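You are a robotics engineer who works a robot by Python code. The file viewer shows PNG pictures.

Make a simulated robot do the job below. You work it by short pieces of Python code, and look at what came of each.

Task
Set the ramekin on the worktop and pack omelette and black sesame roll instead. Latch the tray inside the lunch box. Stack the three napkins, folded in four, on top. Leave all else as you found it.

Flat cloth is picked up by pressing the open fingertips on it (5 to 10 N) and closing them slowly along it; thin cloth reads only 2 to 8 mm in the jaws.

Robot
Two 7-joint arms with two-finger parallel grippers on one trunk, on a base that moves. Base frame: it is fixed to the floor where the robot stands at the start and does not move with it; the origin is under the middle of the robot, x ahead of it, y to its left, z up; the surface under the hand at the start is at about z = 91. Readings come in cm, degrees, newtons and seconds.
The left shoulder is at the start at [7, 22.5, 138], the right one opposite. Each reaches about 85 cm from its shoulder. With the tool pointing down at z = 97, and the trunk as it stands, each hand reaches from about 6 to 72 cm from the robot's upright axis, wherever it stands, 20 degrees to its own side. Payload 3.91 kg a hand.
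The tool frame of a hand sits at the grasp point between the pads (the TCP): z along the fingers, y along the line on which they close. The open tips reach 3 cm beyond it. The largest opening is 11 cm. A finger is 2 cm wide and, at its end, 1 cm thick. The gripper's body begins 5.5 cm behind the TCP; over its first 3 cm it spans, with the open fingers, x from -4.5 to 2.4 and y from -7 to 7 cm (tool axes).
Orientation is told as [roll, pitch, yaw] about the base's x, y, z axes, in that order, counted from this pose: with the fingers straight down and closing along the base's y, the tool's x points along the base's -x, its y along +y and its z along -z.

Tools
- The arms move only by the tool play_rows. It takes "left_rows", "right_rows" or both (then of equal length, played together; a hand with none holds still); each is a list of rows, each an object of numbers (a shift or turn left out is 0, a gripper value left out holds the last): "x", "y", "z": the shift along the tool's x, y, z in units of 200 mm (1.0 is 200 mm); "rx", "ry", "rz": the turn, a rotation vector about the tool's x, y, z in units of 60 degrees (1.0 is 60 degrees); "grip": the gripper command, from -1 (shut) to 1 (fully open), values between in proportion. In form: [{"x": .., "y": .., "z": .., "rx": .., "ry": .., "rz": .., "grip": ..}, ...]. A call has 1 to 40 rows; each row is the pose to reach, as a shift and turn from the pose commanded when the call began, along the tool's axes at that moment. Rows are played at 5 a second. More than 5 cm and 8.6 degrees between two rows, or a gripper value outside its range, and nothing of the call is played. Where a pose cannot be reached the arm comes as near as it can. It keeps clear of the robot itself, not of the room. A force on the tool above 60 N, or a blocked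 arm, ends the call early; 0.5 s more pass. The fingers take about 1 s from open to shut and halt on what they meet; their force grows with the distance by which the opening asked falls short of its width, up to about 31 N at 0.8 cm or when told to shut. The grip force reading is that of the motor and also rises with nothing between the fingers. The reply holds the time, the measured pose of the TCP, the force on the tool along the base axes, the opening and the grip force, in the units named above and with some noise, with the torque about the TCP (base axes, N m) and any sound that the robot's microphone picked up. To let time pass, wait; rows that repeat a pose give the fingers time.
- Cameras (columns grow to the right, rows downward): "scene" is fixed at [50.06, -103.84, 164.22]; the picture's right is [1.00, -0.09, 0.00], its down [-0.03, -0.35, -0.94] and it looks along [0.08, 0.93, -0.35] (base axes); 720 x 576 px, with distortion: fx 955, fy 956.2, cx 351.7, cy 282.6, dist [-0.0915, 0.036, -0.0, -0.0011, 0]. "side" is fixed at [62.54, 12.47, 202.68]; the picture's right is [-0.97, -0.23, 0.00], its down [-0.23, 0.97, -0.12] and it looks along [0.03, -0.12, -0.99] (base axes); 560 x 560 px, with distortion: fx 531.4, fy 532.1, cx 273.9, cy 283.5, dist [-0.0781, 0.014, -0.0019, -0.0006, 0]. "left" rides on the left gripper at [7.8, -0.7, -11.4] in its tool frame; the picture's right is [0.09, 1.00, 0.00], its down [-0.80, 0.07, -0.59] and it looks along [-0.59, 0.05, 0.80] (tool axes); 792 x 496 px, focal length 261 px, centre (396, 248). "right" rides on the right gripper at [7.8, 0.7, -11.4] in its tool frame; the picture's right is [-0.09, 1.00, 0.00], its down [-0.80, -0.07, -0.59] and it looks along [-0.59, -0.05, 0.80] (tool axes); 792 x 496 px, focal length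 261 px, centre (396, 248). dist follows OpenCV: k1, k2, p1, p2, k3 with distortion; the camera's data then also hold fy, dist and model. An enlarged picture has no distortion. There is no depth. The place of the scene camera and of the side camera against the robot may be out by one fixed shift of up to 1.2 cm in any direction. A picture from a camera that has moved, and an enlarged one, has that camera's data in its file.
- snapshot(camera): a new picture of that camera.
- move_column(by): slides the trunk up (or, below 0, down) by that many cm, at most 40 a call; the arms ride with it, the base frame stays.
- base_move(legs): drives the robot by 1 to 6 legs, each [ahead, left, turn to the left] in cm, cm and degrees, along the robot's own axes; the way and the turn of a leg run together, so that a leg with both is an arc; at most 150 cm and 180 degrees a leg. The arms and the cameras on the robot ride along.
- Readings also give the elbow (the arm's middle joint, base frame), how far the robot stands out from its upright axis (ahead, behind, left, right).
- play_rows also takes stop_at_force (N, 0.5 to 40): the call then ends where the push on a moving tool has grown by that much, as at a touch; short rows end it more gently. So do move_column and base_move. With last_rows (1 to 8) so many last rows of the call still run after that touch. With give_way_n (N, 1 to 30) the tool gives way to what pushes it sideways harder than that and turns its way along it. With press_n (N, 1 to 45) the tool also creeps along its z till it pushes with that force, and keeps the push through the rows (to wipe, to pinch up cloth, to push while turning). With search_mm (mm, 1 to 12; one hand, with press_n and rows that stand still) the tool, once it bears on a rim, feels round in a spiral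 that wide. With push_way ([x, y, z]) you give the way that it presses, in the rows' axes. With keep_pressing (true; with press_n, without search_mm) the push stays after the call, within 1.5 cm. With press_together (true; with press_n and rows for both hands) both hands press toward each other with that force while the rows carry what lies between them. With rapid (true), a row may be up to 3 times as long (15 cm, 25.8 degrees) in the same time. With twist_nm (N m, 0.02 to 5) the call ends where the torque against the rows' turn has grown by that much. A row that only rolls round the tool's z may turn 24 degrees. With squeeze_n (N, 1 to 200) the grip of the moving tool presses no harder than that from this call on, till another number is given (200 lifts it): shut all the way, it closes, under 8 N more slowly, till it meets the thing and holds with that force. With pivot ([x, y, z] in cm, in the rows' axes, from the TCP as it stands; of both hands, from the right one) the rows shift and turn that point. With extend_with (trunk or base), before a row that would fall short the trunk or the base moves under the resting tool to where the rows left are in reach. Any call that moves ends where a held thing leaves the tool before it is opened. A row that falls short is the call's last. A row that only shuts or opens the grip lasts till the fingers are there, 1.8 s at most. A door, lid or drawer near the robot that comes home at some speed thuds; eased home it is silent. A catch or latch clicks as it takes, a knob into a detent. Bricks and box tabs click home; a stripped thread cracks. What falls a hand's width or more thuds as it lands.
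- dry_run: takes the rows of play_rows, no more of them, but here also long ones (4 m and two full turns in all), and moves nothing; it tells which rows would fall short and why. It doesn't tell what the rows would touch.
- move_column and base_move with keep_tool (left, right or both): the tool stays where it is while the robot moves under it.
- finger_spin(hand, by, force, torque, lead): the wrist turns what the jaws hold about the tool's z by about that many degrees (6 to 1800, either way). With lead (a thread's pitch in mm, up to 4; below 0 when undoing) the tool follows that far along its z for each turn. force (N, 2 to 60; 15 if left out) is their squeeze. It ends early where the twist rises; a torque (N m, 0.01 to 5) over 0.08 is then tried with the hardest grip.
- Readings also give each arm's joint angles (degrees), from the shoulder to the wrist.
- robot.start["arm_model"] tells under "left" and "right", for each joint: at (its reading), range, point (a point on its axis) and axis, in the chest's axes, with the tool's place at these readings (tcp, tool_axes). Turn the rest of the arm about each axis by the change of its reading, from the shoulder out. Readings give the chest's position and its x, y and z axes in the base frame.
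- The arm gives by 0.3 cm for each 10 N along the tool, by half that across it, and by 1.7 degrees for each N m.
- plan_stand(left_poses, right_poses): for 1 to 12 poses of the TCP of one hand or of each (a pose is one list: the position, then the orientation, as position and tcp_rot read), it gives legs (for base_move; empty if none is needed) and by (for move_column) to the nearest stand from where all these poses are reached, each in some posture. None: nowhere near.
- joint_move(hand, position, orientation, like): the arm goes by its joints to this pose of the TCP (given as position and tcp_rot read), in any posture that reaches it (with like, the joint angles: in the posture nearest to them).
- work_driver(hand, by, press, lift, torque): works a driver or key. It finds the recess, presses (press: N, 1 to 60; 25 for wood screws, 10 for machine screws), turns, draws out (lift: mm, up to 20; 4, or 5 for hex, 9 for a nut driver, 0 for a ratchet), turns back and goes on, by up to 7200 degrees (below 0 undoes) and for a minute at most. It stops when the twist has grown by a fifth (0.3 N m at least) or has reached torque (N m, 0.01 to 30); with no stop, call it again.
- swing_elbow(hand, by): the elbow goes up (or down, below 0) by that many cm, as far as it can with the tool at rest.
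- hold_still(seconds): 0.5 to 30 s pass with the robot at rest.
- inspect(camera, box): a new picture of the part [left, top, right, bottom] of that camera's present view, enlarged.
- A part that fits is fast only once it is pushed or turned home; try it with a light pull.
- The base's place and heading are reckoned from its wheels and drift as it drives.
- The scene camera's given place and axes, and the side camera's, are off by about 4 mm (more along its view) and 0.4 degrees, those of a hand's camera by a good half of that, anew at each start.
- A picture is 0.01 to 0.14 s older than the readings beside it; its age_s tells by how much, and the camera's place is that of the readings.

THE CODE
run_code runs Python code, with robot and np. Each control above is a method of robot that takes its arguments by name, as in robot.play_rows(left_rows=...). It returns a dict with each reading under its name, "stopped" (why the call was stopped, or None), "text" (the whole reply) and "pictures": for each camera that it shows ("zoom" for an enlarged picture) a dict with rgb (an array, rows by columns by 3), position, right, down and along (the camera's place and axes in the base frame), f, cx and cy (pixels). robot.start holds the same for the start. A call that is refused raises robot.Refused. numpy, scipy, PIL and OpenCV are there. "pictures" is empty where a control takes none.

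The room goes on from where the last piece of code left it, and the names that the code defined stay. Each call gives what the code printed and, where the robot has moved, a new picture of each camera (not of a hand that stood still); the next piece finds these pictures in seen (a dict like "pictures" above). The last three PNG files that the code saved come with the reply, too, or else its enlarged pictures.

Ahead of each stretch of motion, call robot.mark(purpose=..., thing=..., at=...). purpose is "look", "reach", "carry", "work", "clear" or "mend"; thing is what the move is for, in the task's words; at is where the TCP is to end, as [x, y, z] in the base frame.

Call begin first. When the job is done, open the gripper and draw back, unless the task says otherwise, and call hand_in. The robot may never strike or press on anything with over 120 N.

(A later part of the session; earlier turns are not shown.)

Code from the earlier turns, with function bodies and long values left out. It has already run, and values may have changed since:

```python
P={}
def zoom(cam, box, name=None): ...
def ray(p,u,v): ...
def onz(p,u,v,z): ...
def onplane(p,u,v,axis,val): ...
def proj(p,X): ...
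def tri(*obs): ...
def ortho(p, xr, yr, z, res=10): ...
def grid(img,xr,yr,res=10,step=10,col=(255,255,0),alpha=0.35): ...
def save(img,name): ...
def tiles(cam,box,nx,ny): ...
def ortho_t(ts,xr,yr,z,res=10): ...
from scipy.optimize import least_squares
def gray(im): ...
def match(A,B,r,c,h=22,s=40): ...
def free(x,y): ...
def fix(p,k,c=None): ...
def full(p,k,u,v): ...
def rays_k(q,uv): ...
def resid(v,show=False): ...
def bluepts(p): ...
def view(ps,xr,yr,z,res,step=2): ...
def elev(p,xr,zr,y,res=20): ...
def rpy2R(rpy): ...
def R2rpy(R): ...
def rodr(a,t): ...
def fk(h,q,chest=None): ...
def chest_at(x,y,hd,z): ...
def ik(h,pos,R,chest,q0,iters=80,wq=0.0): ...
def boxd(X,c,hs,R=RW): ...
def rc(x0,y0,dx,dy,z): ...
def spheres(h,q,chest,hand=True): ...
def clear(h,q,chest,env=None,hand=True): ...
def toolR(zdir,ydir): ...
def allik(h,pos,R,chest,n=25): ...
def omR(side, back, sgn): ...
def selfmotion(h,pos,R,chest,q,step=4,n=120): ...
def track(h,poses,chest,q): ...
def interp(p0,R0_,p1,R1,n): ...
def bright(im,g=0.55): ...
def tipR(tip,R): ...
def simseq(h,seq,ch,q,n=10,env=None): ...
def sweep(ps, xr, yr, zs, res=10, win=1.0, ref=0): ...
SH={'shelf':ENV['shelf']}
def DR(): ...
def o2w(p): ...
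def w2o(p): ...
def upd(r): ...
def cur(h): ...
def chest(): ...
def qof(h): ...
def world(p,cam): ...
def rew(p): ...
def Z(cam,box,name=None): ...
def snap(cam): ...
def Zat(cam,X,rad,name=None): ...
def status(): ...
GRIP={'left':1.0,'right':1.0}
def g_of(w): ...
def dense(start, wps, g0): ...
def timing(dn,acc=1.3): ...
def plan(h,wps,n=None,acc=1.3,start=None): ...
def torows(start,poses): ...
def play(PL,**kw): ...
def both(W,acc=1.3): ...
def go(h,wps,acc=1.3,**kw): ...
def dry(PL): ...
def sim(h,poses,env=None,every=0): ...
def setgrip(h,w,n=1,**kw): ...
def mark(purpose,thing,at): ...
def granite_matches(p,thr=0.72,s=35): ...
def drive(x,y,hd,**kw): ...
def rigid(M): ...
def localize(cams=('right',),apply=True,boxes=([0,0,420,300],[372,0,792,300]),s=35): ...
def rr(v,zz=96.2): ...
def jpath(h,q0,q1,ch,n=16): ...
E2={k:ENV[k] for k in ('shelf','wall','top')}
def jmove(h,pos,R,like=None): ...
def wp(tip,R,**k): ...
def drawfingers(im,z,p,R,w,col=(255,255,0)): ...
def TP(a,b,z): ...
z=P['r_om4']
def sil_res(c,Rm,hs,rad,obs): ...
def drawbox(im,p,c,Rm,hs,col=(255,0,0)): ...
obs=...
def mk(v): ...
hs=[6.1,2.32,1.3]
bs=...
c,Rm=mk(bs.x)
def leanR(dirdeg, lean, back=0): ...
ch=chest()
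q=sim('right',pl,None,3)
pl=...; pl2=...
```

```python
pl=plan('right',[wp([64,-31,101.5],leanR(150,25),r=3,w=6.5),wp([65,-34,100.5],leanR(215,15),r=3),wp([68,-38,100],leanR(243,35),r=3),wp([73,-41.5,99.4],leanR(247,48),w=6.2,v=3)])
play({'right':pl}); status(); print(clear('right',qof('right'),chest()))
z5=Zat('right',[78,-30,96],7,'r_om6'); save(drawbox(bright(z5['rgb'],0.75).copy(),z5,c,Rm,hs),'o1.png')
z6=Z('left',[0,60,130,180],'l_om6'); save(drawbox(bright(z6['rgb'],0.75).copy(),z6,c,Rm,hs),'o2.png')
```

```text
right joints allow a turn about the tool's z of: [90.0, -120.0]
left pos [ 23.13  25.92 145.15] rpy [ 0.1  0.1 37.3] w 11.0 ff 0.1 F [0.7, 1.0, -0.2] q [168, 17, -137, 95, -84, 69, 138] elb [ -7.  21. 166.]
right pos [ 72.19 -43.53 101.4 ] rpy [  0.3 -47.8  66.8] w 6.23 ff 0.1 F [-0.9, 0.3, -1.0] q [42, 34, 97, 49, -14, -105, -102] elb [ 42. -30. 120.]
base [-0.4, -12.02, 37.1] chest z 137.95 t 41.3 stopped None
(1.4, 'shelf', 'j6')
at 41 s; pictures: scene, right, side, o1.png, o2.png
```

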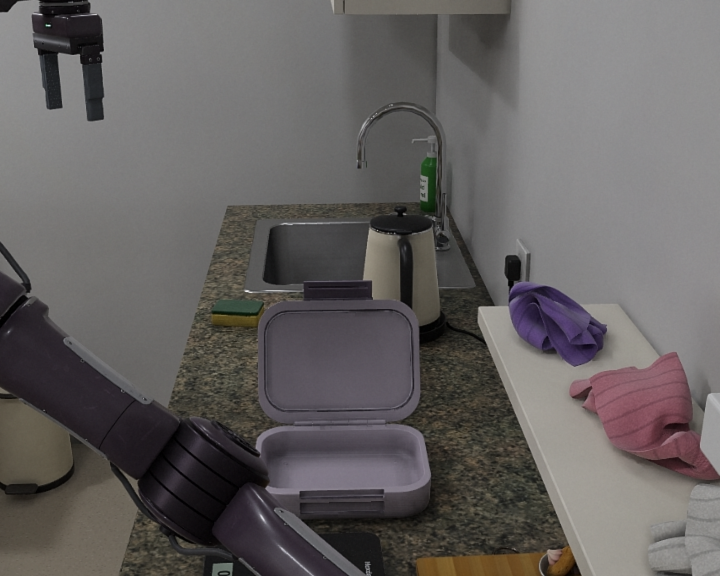

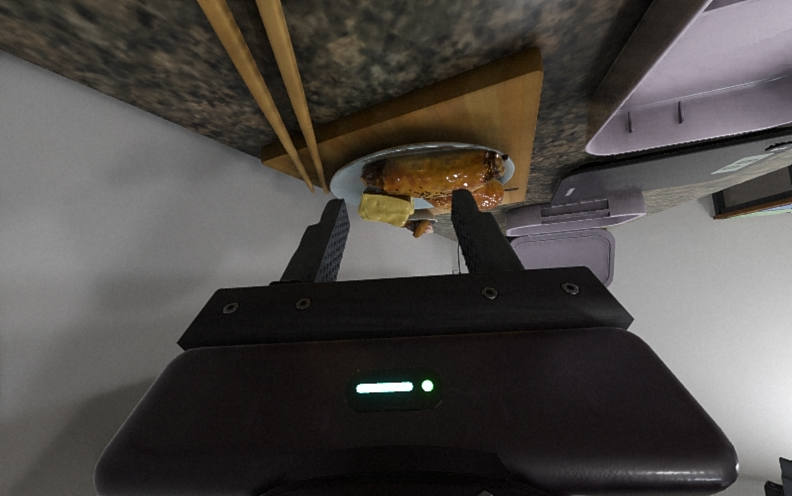

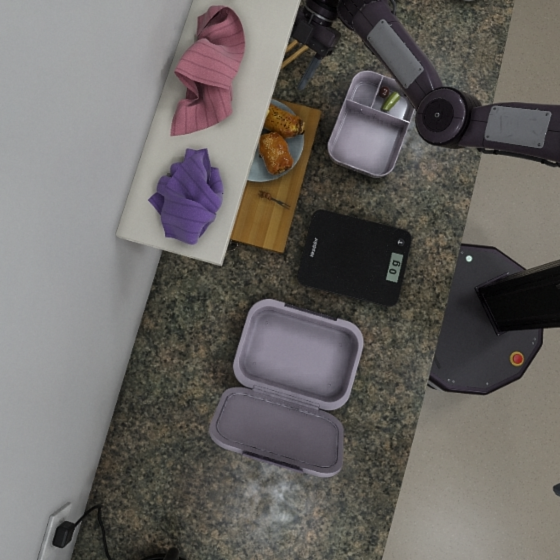

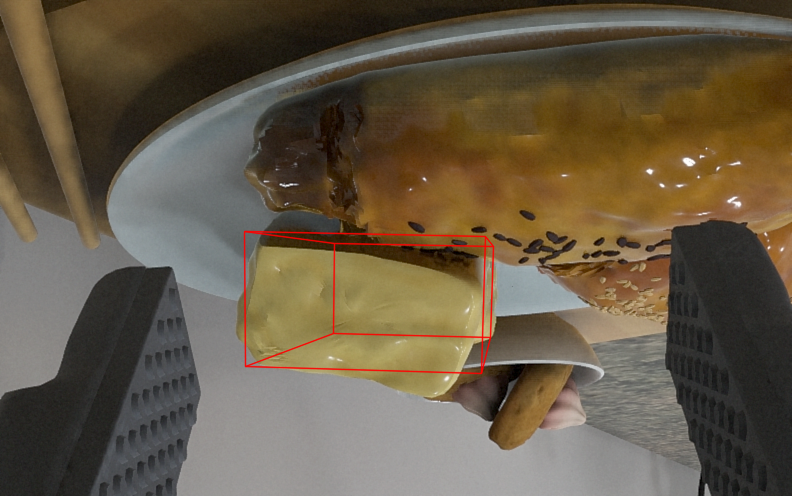

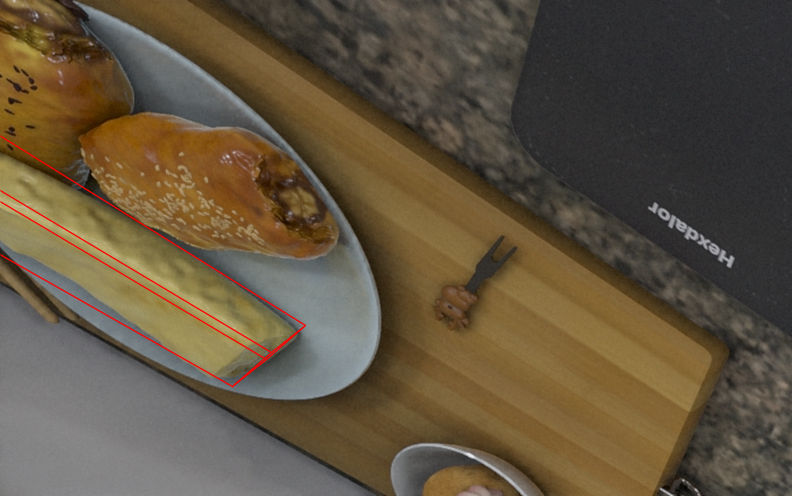

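```python
obs2=obs+[(z5,[(238,320),(247,348),(300,371),(370,384),(432,399),(460,375),(494,320),(262,240),(300,238)]),(z6,[(0,152),(100,205),(200,266),(300,332),(260,370),(225,379),(170,345),(120,305)])]
s=least_squares(lambda v: sil_res(*mk(v),hs,0.7,obs2),bs.x,diff_step=1e-3,loss='soft_l1',f_scale=0.2); print(s.x,np.abs(s.fun).mean().round(3))
c,Rm=mk(s.x); hd=s.x[3]+180
Rg=leanR(hd,41); u2=-np.array([np.cos(np.radians(hd)),np.sin(np.radians(hd)),0])
tipg=np.array([c[0],c[1],94.6])+u2*1.25
def ax(d,z): return np.array([tipg[0],tipg[1],z])+u2*d
pl=plan('right',[wp(ax(-11.5,98.9),leanR(hd,49),v=1.5,r=1),wp(ax(-3.6,97.9),leanR(hd,47),v=1.5,r=0.7,w=5.6),wp(ax(-1.9,96.7),leanR(hd,44),v=1)])
pl2=plan('right',[wp(tipg,Rg,v=0.5)],start=pl[-1][:2]); print(tipg)
dry({'right':pl+pl2}); sim('right',pl+pl2,E2,3)
save(np.hstack([drawfingers(drawbox(bright(p['rgb'],0.8).copy(),p,c,Rm,hs),p,*tipR(tipg,Rg),5.6) for p in (z5,z6)]),'o1.png')
save(drawfingers(drawbox(bright(z['rgb'],0.8).copy(),z,c,Rm,hs),z,*tipR(tipg,Rg),5.6),'o2.png')
```

```text
[ 79.1  -30.07  95.61  70.76  16.78   8.18] 0.192
[ 79.51 -28.89  94.6 ]
dry: every row is in reach
0 [ 73.  -43.1 101.3] [  42.   35.   96.   46.  -14. -104. -102.] 0.0 (1.0, 'shelf', 'j6')
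3 [ 75.6 -40.2 100.7] [  43.   38.   92.   36.  -13.  -99. -102.] 0.0 (0.9, 'shelf', 'j6')
6 [ 76.9 -36.3 100.2] [  45.   33.   89.   39.  -13.  -96. -100.] 0.0 (1.2, 'shelf', 'j6')
9 [ 78.  -33.2  99.2] [ 45.  30.  84.  40. -12. -93. -97.] 0.0 (1.6, 'shelf', 'j6')
12 [ 78.4 -32.   98.2] [ 45.  29.  82.  38. -11. -90. -97.] 0.0 (2.2, 'shelf', 'j6')
15 [ 78.8 -31.   97.2] [ 45.  29.  79.  36. -11. -87. -96.] 0.0 (2.9, 'shelf', 'j6')
sim right 17 rows; end q [ 45.  29.  79.  36. -10. -87. -96.] maxerr 0.02 clear (0.7, 'shelf', 'j6', 1)
at 41 s; pictures: scene, side, o1.png, o2.png
```

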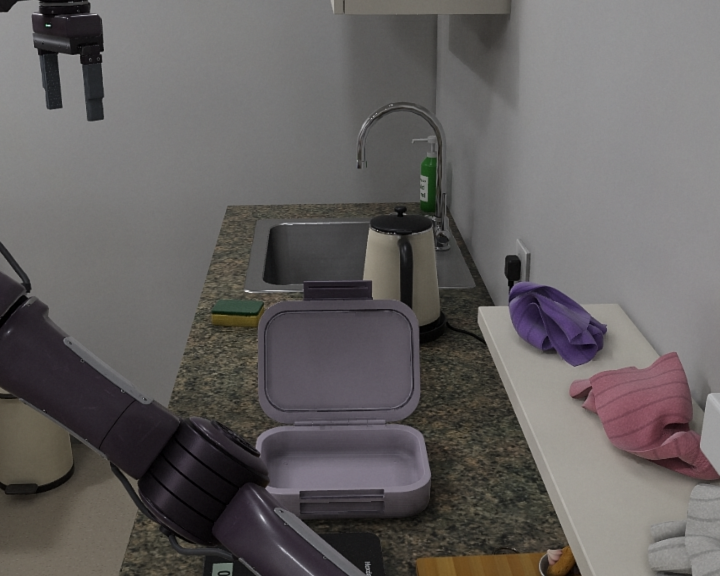

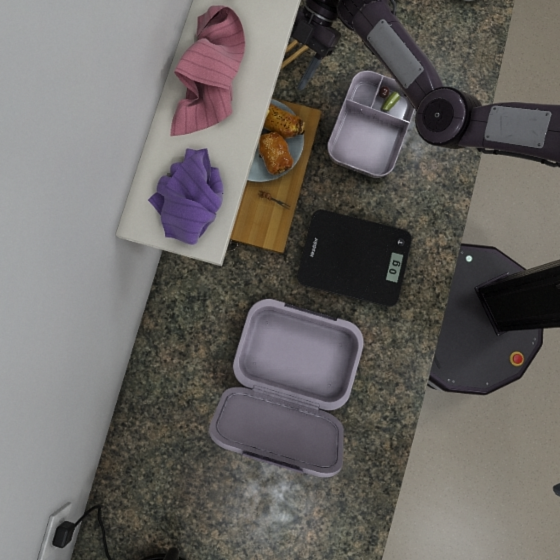

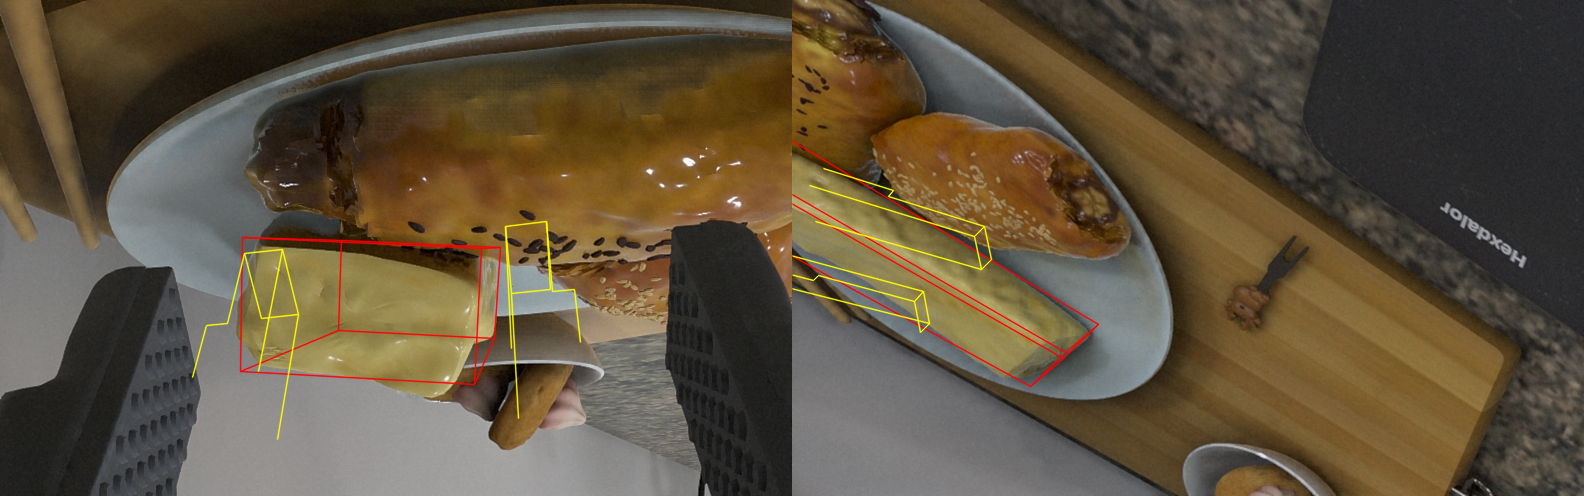

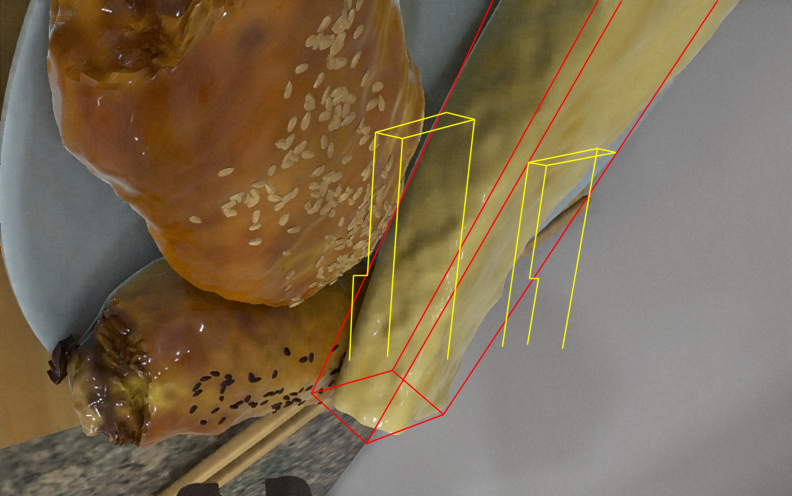

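```python
play({'right':pl}); 
r=go('right',[wp(tipg,Rg,v=0.5)],stop_at_force=8)
p,R=cur('right'); print('tip',p+R[:,2]*3)
za=Z('right',[280,90,520,290],'r_om7')
if (p+R[:,2]*3)[2]<95.0:
    setgrip('right',3.7,squeeze_n=5); status()
zb=Z('right',[280,90,520,290],'r_om8'); save(np.hstack([bright(za['rgb']),bright(zb['rgb'])]),'o1.png')
```

```text
right joints allow a turn about the tool's z of: [330.0, -110.0]
right joints allow a turn about the tool's z of: [320.0, -110.0]
tip [ 79.48 -28.93  94.59]
right joints allow a turn about the tool's z of: [320.0, -110.0]
left pos [ 23.14  25.88 145.17] rpy [ 0.1  0.1 37.3] w 11.0 ff 0.0 F [-0.8, 0.9, 0.4] q [168, 17, -137, 95, -84, 69, 138] elb [ -7.  21. 166.]
right pos [ 78.85 -30.77  96.9 ] rpy [  0.2 -41.   70.3] w 4.17 ff 4.0 F [1.5, -0.1, -0.3] q [44, 29, 79, 36, -12, -87, -95] elb [ 43. -27. 120.]
base [-0.4, -12.02, 37.1] chest z 137.95 t 47.8 stopped None
at 48 s; pictures: scene, right, side, o1.png
```

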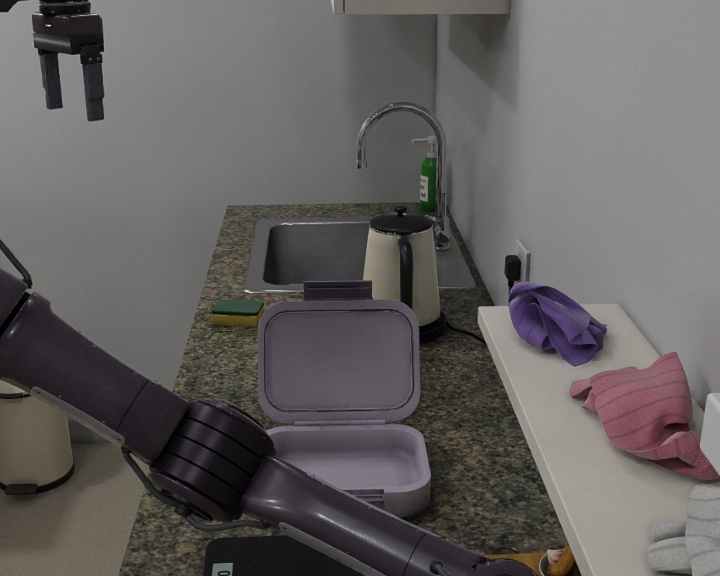

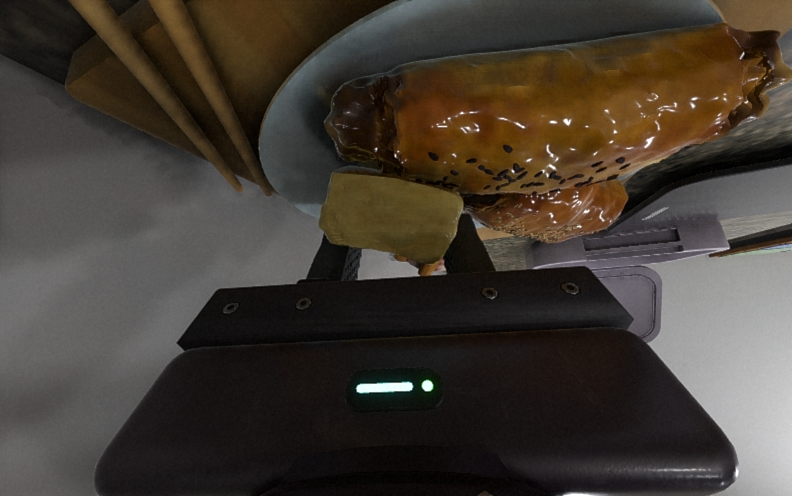

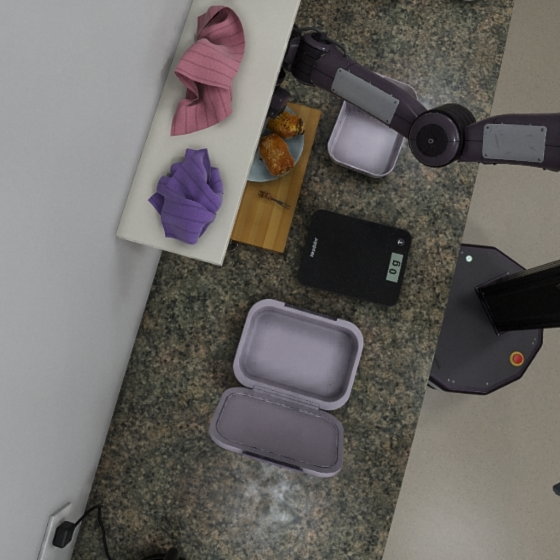

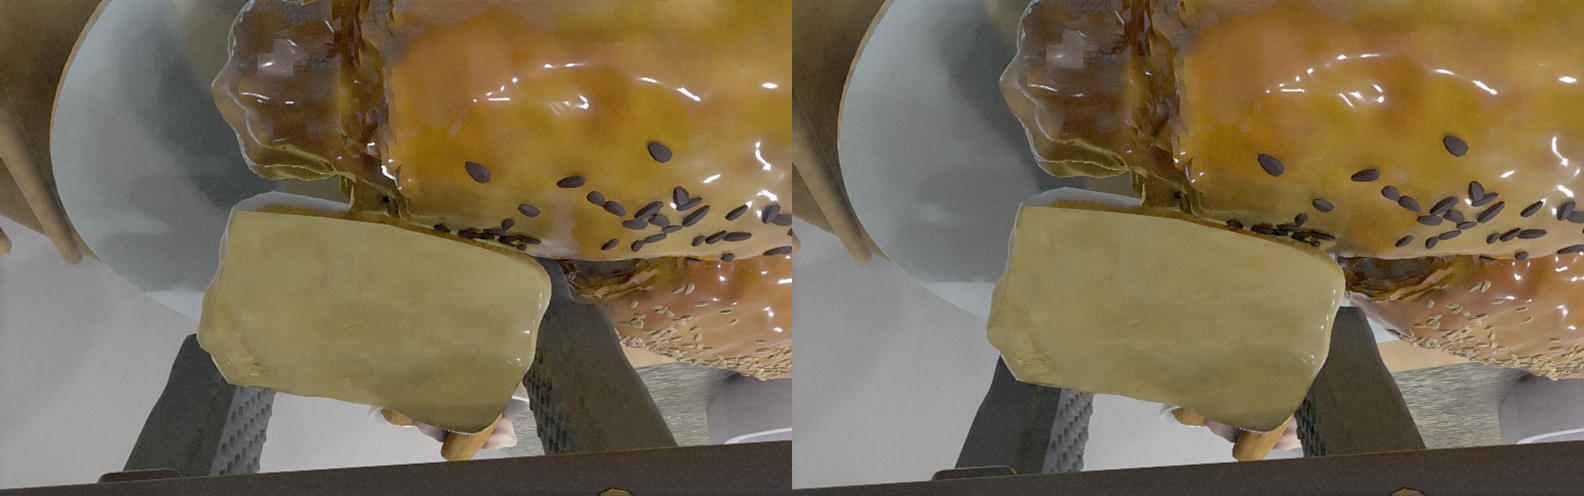

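```python
mark('carry','omelette',[51.5,-37.5,94.2])
pl=plan('right',[wp(ax(0,96.2),leanR(hd,44),v=0.5,r=0.7,a=3),wp(ax(-0.8,98.4),leanR(hd,52),v=0.7,a=3)],acc=0.4)
dry({'right':pl}); sim('right',pl,E2)
play({'right':pl},squeeze_n=6); status()
zb=Z('right',[280,90,520,290],'r_om9'); z6=Z('left',[0,60,130,180]); save(np.hstack([bright(zb['rgb']),bright(z6['rgb'],0.8)]),'o1.png')
```

```text
dry: every row is in reach
sim right 7 rows; end q [ 48.  30.  90.  38. -14. -94. -98.] maxerr 0.02 clear (2.1, 'shelf', 'j6', 5)
right joints allow a turn about the tool's z of: [320.0, -100.0]
left pos [ 23.15  25.85 145.18] rpy [ 0.1  0.1 37.3] w 11.0 ff 0.0 F [-0.6, 0.8, 0.1] q [168, 17, -137, 95, -84, 69, 138] elb [ -7.  21. 166.]
right pos [ 78.45 -31.88 100.26] rpy [ -0.3 -51.8  71.1] w 3.78 ff 4.4 F [0.4, 0.3, -2.0] q [48, 30, 90, 38, -15, -94, -98] elb [ 44. -28. 121.]
base [-0.4, -12.02, 37.1] chest z 137.95 t 49.5 stopped None
at 50 s; pictures: scene, right, side, o1.png
```

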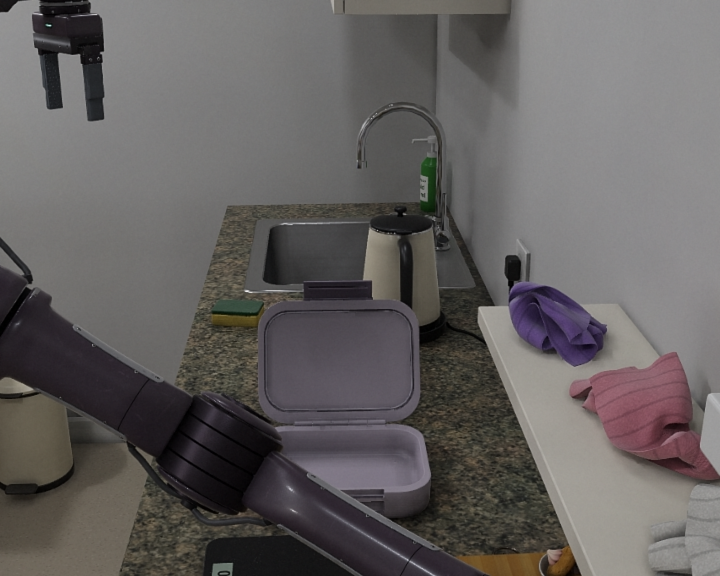

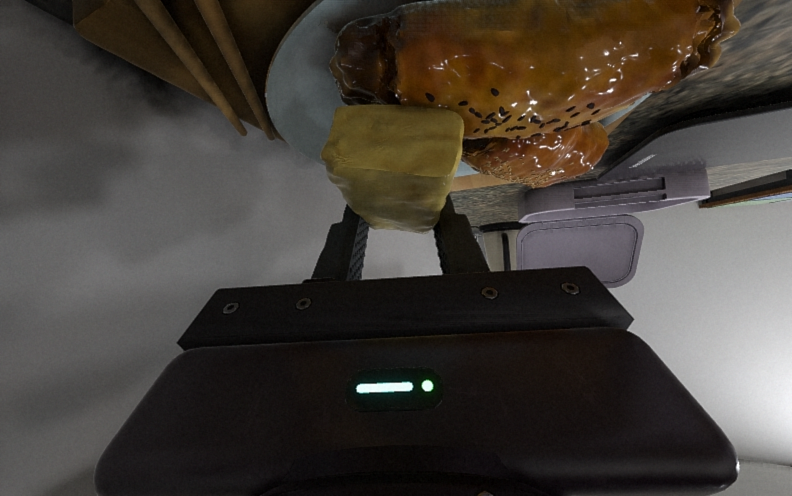

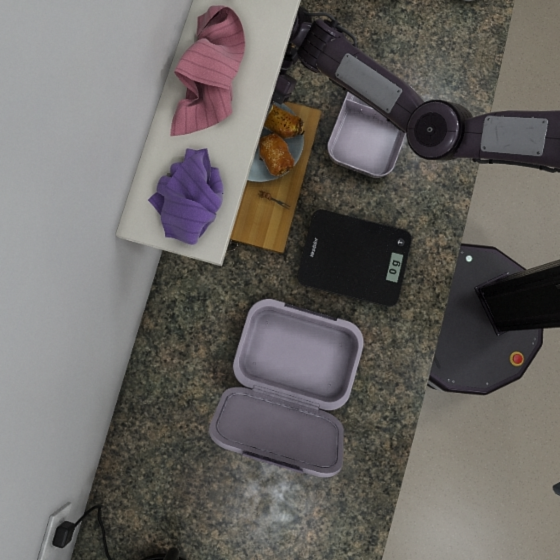

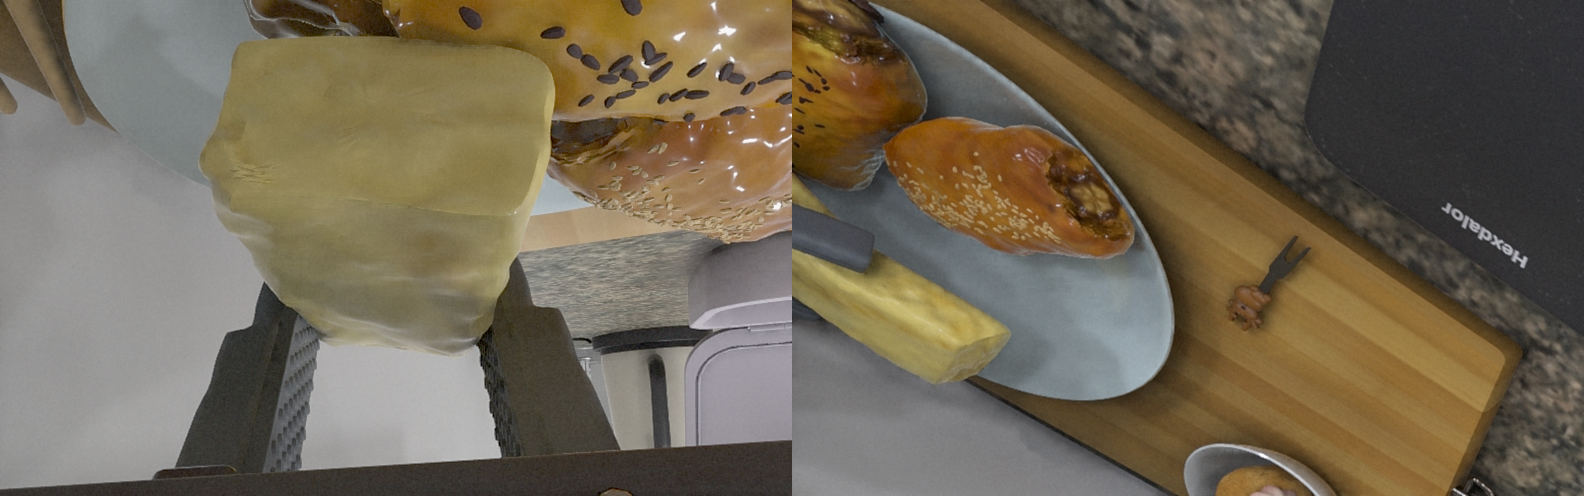

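```python
z9=P['r_om9']; z6=Z('left',[0,60,130,180],'l_om9')
print('end corners', [onplane(z9,u,v,1,-36) for u,v in [(235,42),(550,65),(520,212),(205,160)]])
obs3=[(z9,[(240,40),(380,38),(520,48),(553,80),(548,170),(222,100),(200,160),(216,215),(390,346),(450,353)]),(z6,[(120,267),(180,302),(217,330),(200,360),(160,382),(100,360),(40,333),(5,185)])]
s=least_squares(lambda v: sil_res(*mk(v),hs,0.6,obs3),[78.9,-30.5,98.5,70.8,0,0],diff_step=1e-3,loss='soft_l1',f_scale=0.2); print(s.x,np.abs(s.fun).mean().round(3))
c,Rm=mk(s.x); p,R=cur('right'); print('tip',p+3*R[:,2],'c in tool',R.T@(c-p))
save(np.hstack([drawbox(bright(q['rgb'],0.8).copy(),q,c,Rm,hs) for q in (z9,z6)]),'o1.png')
```

```text
end corners [array([ 79.18, -36.  ,  95.16]), array([ 74.34, -36.  ,  96.82]), array([ 74.86, -36.  ,  98.68]), array([ 79.89, -36.  ,  96.93])]
[ 78.66 -30.97  97.66  70.27  -3.59   3.3 ] 0.207
tip [ 79.22 -29.65  98.4 ] c in tool [1.47 0.1  2.34]
at 50 s; pictures: o1.png
```

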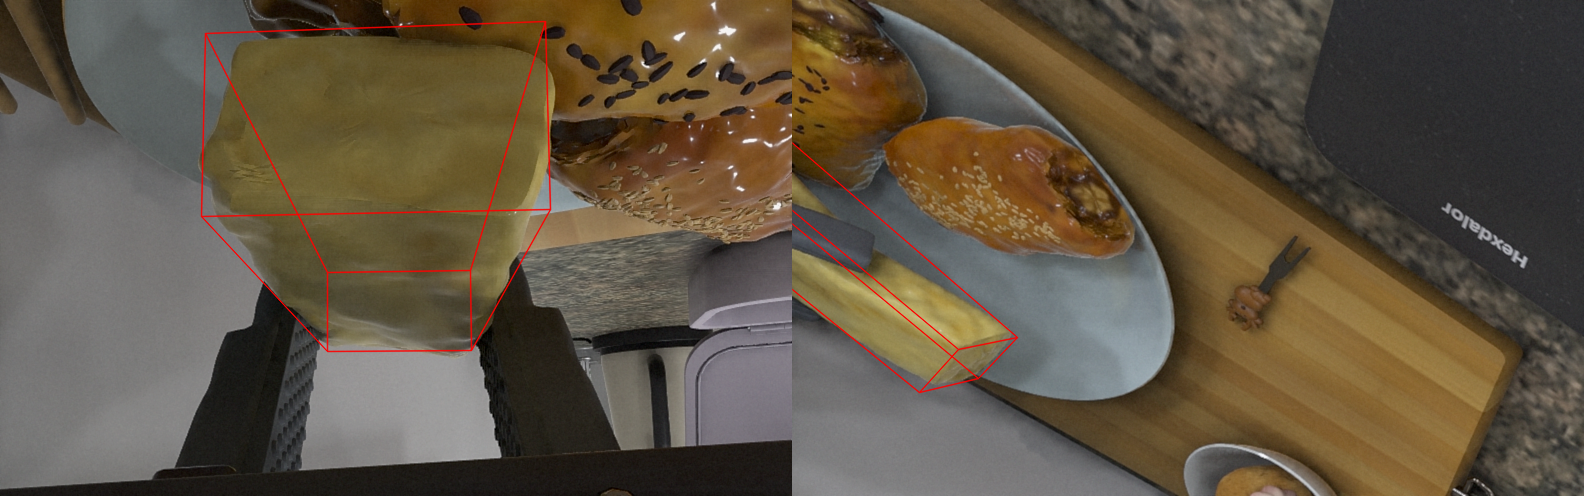

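```python
mark('mend','omelette',tipR(ax(0.3,94.35),leanR(hd,41))[0])
go('right',[wp(ax(-0.9,96.3),leanR(hd,43),v=0.6,a=3)],acc=0.4)
setgrip('right',5.3,squeeze_n=30)
go('right',[wp(ax(0.3,94.35),leanR(hd,41),v=0.5)],stop_at_force=6); status()
p,R=cur('right'); print('tip',p+3*R[:,2])
z9=Z('right',[280,90,520,290],'r_om10'); z6=Z('left',[0,60,130,180],'l_om10'); save(np.hstack([bright(z9['rgb']),bright(z6['rgb'],0.8)]),'o1.png')
```

```text
right joints allow a turn about the tool's z of: [320.0, -110.0]
right joints allow a turn about the tool's z of: [320.0, -110.0]
right joints allow a turn about the tool's z of: [320.0, -110.0]
left pos [ 23.15  25.87 145.16] rpy [ 0.1  0.1 37.3] w 11.0 ff 0.1 F [-0.3, 1.0, 0.0] q [168, 17, -137, 95, -84, 69, 138] elb [ -7.  21. 166.]
right pos [ 78.99 -30.41  96.57] rpy [  0.1 -40.9  70.7] w 5.26 ff 0.0 F [0.1, -2.7, 1.1] q [44, 29, 79, 35, -12, -86, -94] elb [ 43. -28. 120.]
base [-0.4, -12.02, 37.1] chest z 137.95 t 52.9 stopped None
tip [ 79.63 -28.56  94.3 ]
at 53 s; pictures: scene, right, side, o1.png
```

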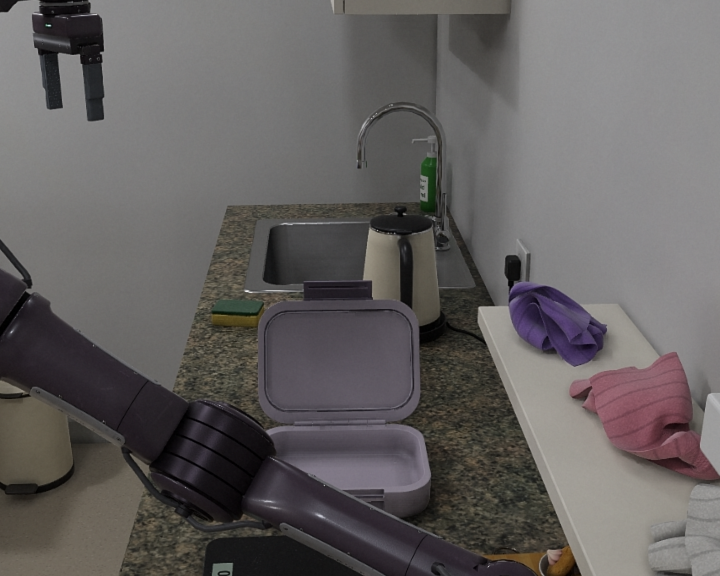

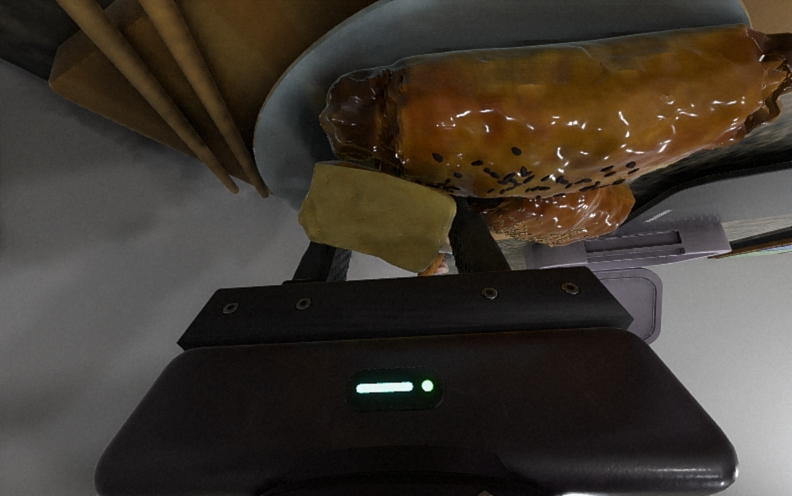

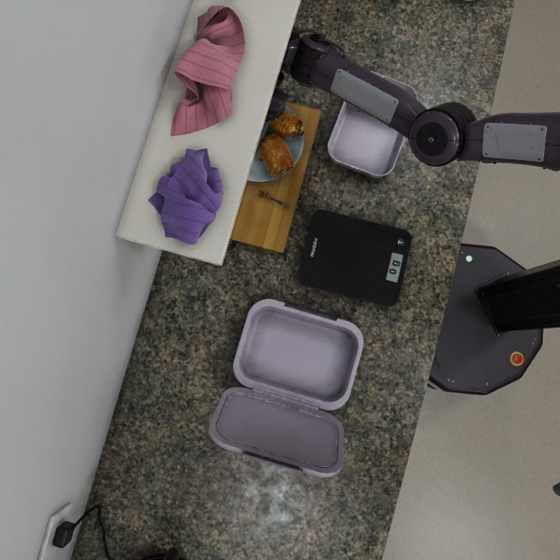

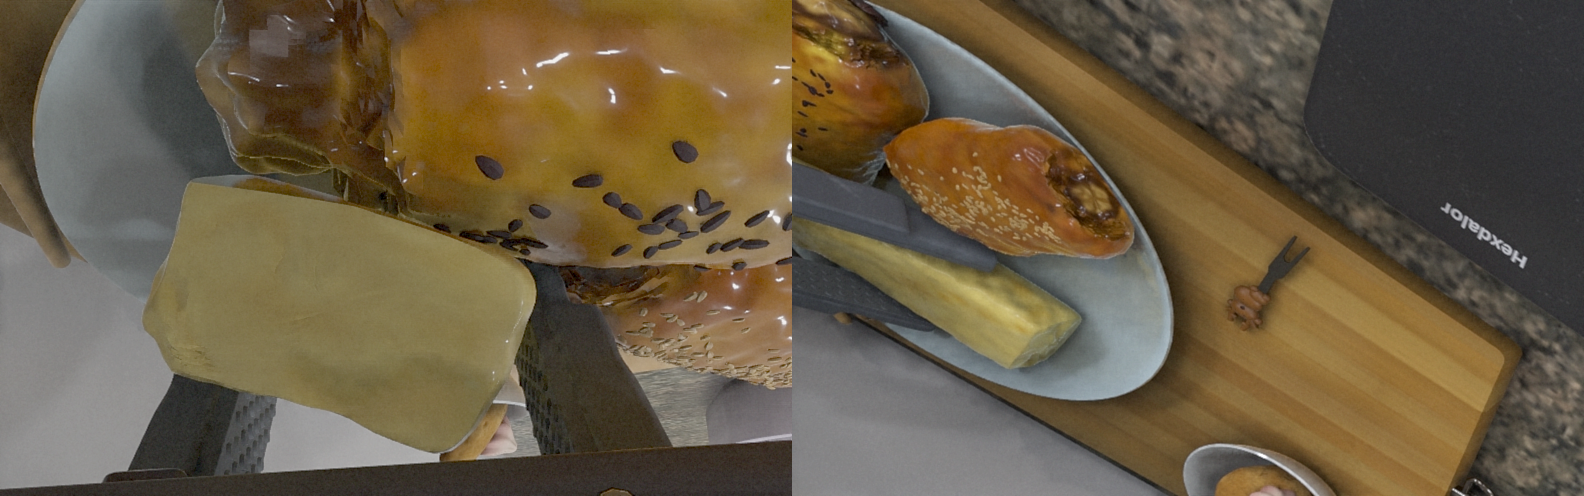

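```python
setgrip('right',3.0,n=4,squeeze_n=8); status()
z9=Z('right',[280,90,520,290],'r_om11'); z6=Z('left',[0,60,130,180],'l_om11'); save(np.hstack([bright(z9['rgb']),bright(z6['rgb'],0.8)]),'o1.png')
```

```text
right joints allow a turn about the tool's z of: [320.0, -110.0]
left pos [ 23.15  25.88 145.16] rpy [ 0.1  0.1 37.3] w 11.0 ff 0.0 F [-0.3, 1.1, -0.2] q [168, 17, -137, 95, -84, 69, 138] elb [ -7.  21. 166.]
right pos [ 78.95 -30.44  96.59] rpy [ -0.2 -41.   71. ] w 3.99 ff 5.3 F [0.6, 1.1, 0.1] q [44, 29, 79, 35, -13, -86, -94] elb [ 43. -28. 120.]
base [-0.4, -12.02, 37.1] chest z 137.95 t 55.1 stopped None
at 55 s; pictures: scene, right, side, o1.png
```

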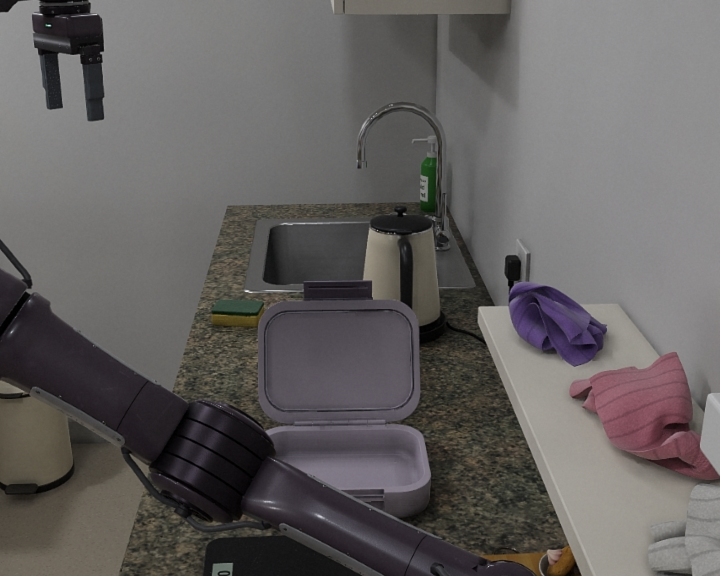

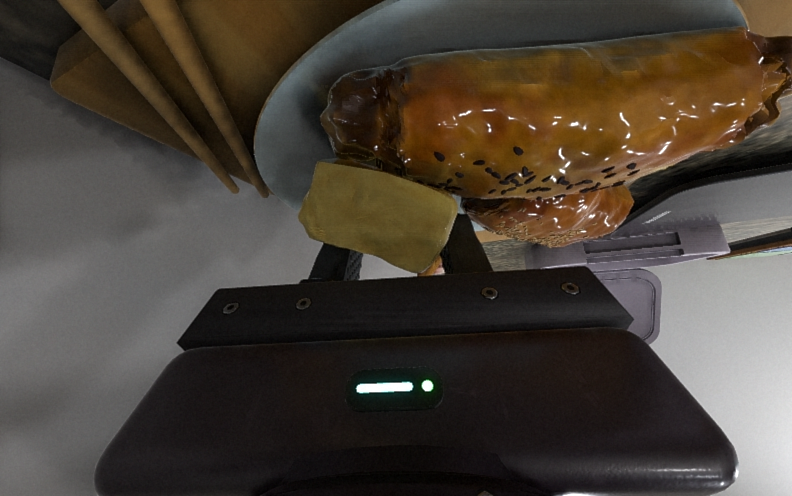

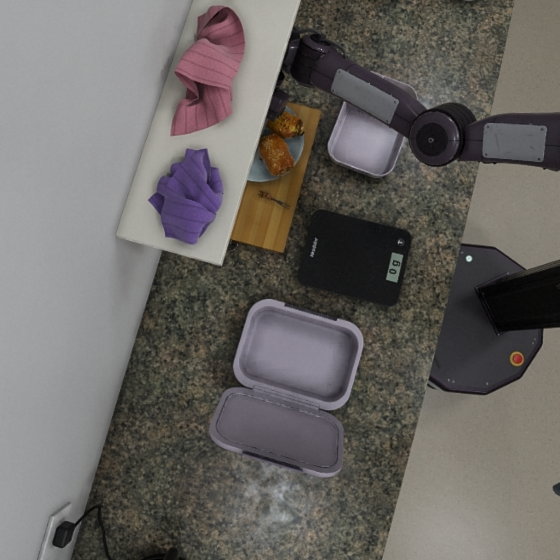

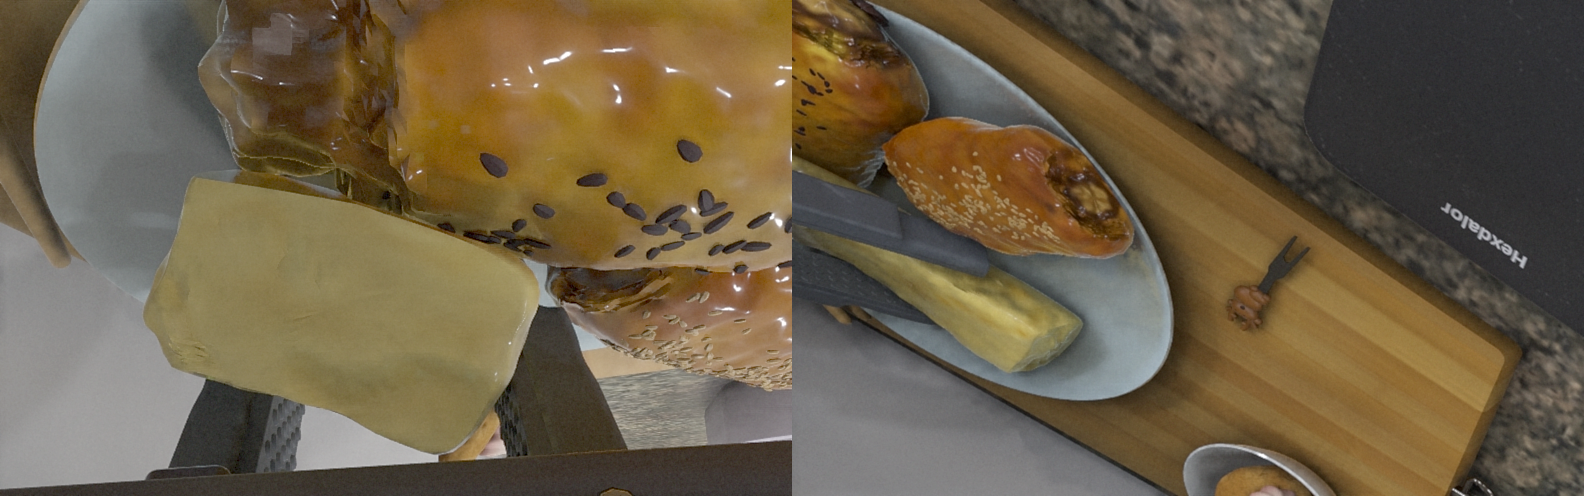

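```python
mark('carry','omelette',[51.5,-37.5,94.2])
GRIP['right']=g_of(2.6)
p,R=cur('right')
pl=[(p,R,GRIP['right'])]+plan('right',[wp(ax(0.3,96.0),leanR(hd,43),v=0.5,r=0.7,a=3),wp(ax(-0.5,98.2),leanR(hd,51),v=0.7,a=3)],acc=0.3)
play({'right':pl},squeeze_n=10.5); status()
z9=Z('right',[280,90,520,290],'r_om12'); z6=Z('left',[0,60,130,180],'l_om12'); save(np.hstack([bright(z9['rgb']),bright(z6['rgb'],0.8)]),'o1.png')
```

```text
right joints allow a turn about the tool's z of: [320.0, -110.0]
left pos [ 23.16  25.87 145.17] rpy [ 0.1  0.1 37.3] w 11.0 ff 0.0 F [-0.4, 1.0, -0.1] q [168, 17, -137, 95, -84, 69, 138] elb [ -7.  21. 166.]
right pos [ 78.53 -31.49 100.06] rpy [  0.2 -50.8  70.4] w 3.32 ff 8.2 F [1.5, 0.6, -3.0] q [47, 30, 89, 38, -16, -94, -96] elb [ 43. -27. 121.]
base [-0.4, -12.02, 37.1] chest z 137.95 t 57.6 stopped None
at 58 s; pictures: scene, right, side, o1.png
```

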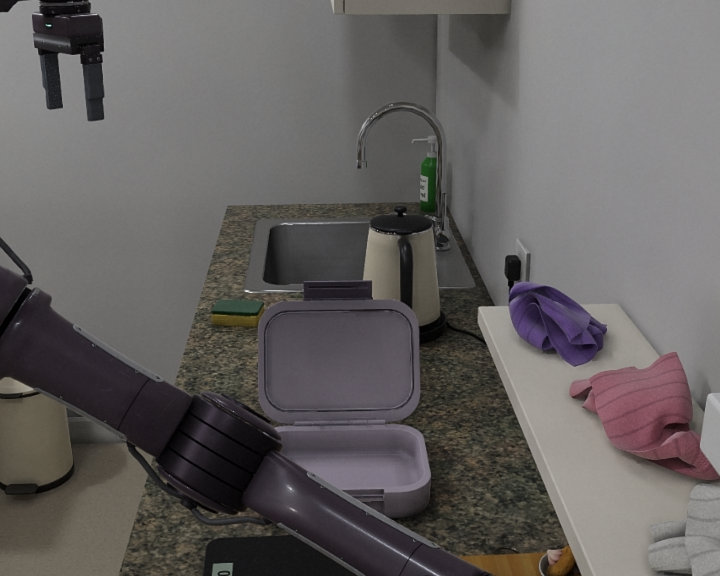

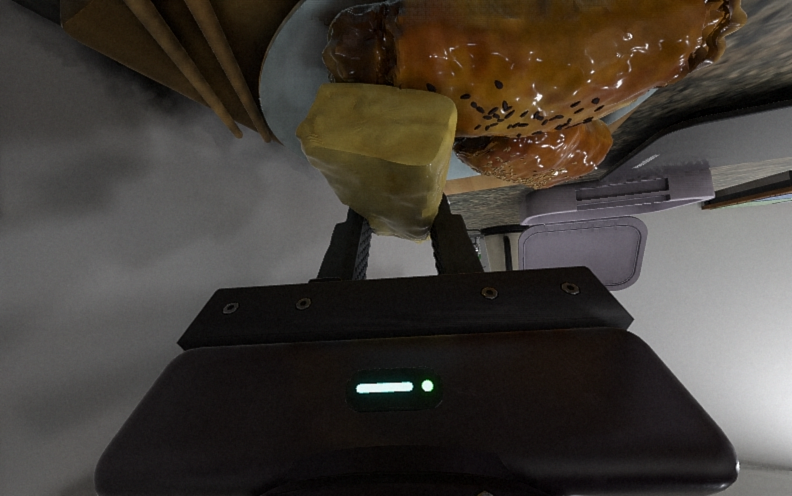

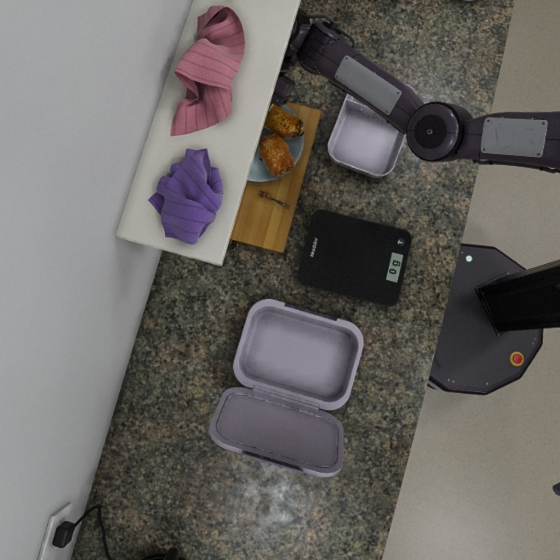

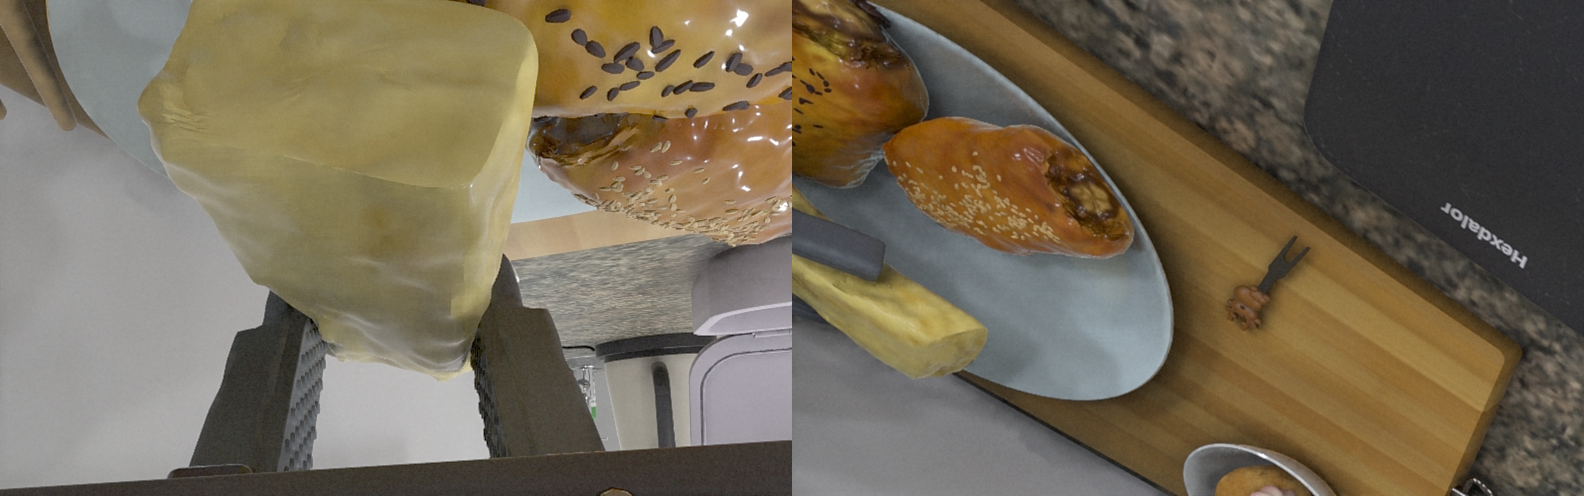

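```python
z9=Z('right',[270,60,530,290],'r_om13'); z6=P['l_om12']; za=P['r_om12']
obs3=[(za,[(187,5),(140,100),(160,160),(195,205),(240,265),(440,378),(535,40),(535,110),(515,220),(510,8)]),(z6,[(120,280),(160,305),(195,330),(185,362),(130,377),(80,355),(30,315),(8,190)]),(snap('right'),[(320,84),(380,85),(440,93)])]
s=least_squares(lambda v: sil_res(*mk(v),hs,0.6,obs3),[78.9,-30.5,98.5,70.8,0,0],diff_step=1e-3,loss='soft_l1',f_scale=0.2); print(s.x,np.abs(s.fun).mean().round(3))
c,Rm=mk(s.x); p,R=cur('right'); print('tip',p+3*R[:,2],'c in tool',R.T@(c-p))
ims=[drawbox(bright(q['rgb'],0.8).copy(),q,c,Rm,hs) for q in (z9,z6)]
zb,zc=P['r_om11'],P['l_om11']
obs4=[(zb,[(192,178),(145,315),(165,365),(260,395),(440,452),(495,400),(538,295),(530,265),(400,215),(300,172)]),(zc,[(240,283),(280,308),(288,330),(260,360),(215,372),(180,350),(5,158)])]
s2=least_squares(lambda v: sil_res(*mk(v),hs,0.6,obs4),[78.9,-30.5,96,70.8,17,15],diff_step=1e-3,loss='soft_l1',f_scale=0.2); print(s2.x,np.abs(s2.fun).mean().round(3))
c2,Rm2=mk(s2.x); pb=np.array([78.95,-30.44,96.59]); Rb=rpy2R([-0.2,-41,71]); print('before c in tool',Rb.T@(c2-pb))
ims2=[drawbox(bright(q['rgb'],0.8).copy(),q,c2,Rm2,hs) for q in (zb,zc)]
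save(np.vstack([np.hstack(ims),np.hstack(ims2)]),'o1.png')
```

```text
[ 78.78 -31.66  97.67  69.58  -6.53  12.49] 0.162
tip [ 79.3  -29.3   98.16] c in tool [ 1.9  -0.29  1.45]
[ 79.29 -30.6   95.46  72.02  17.42  13.81] 0.171
before c in tool [ 0.77 -0.37  0.83]
at 58 s; pictures: o1.png
```

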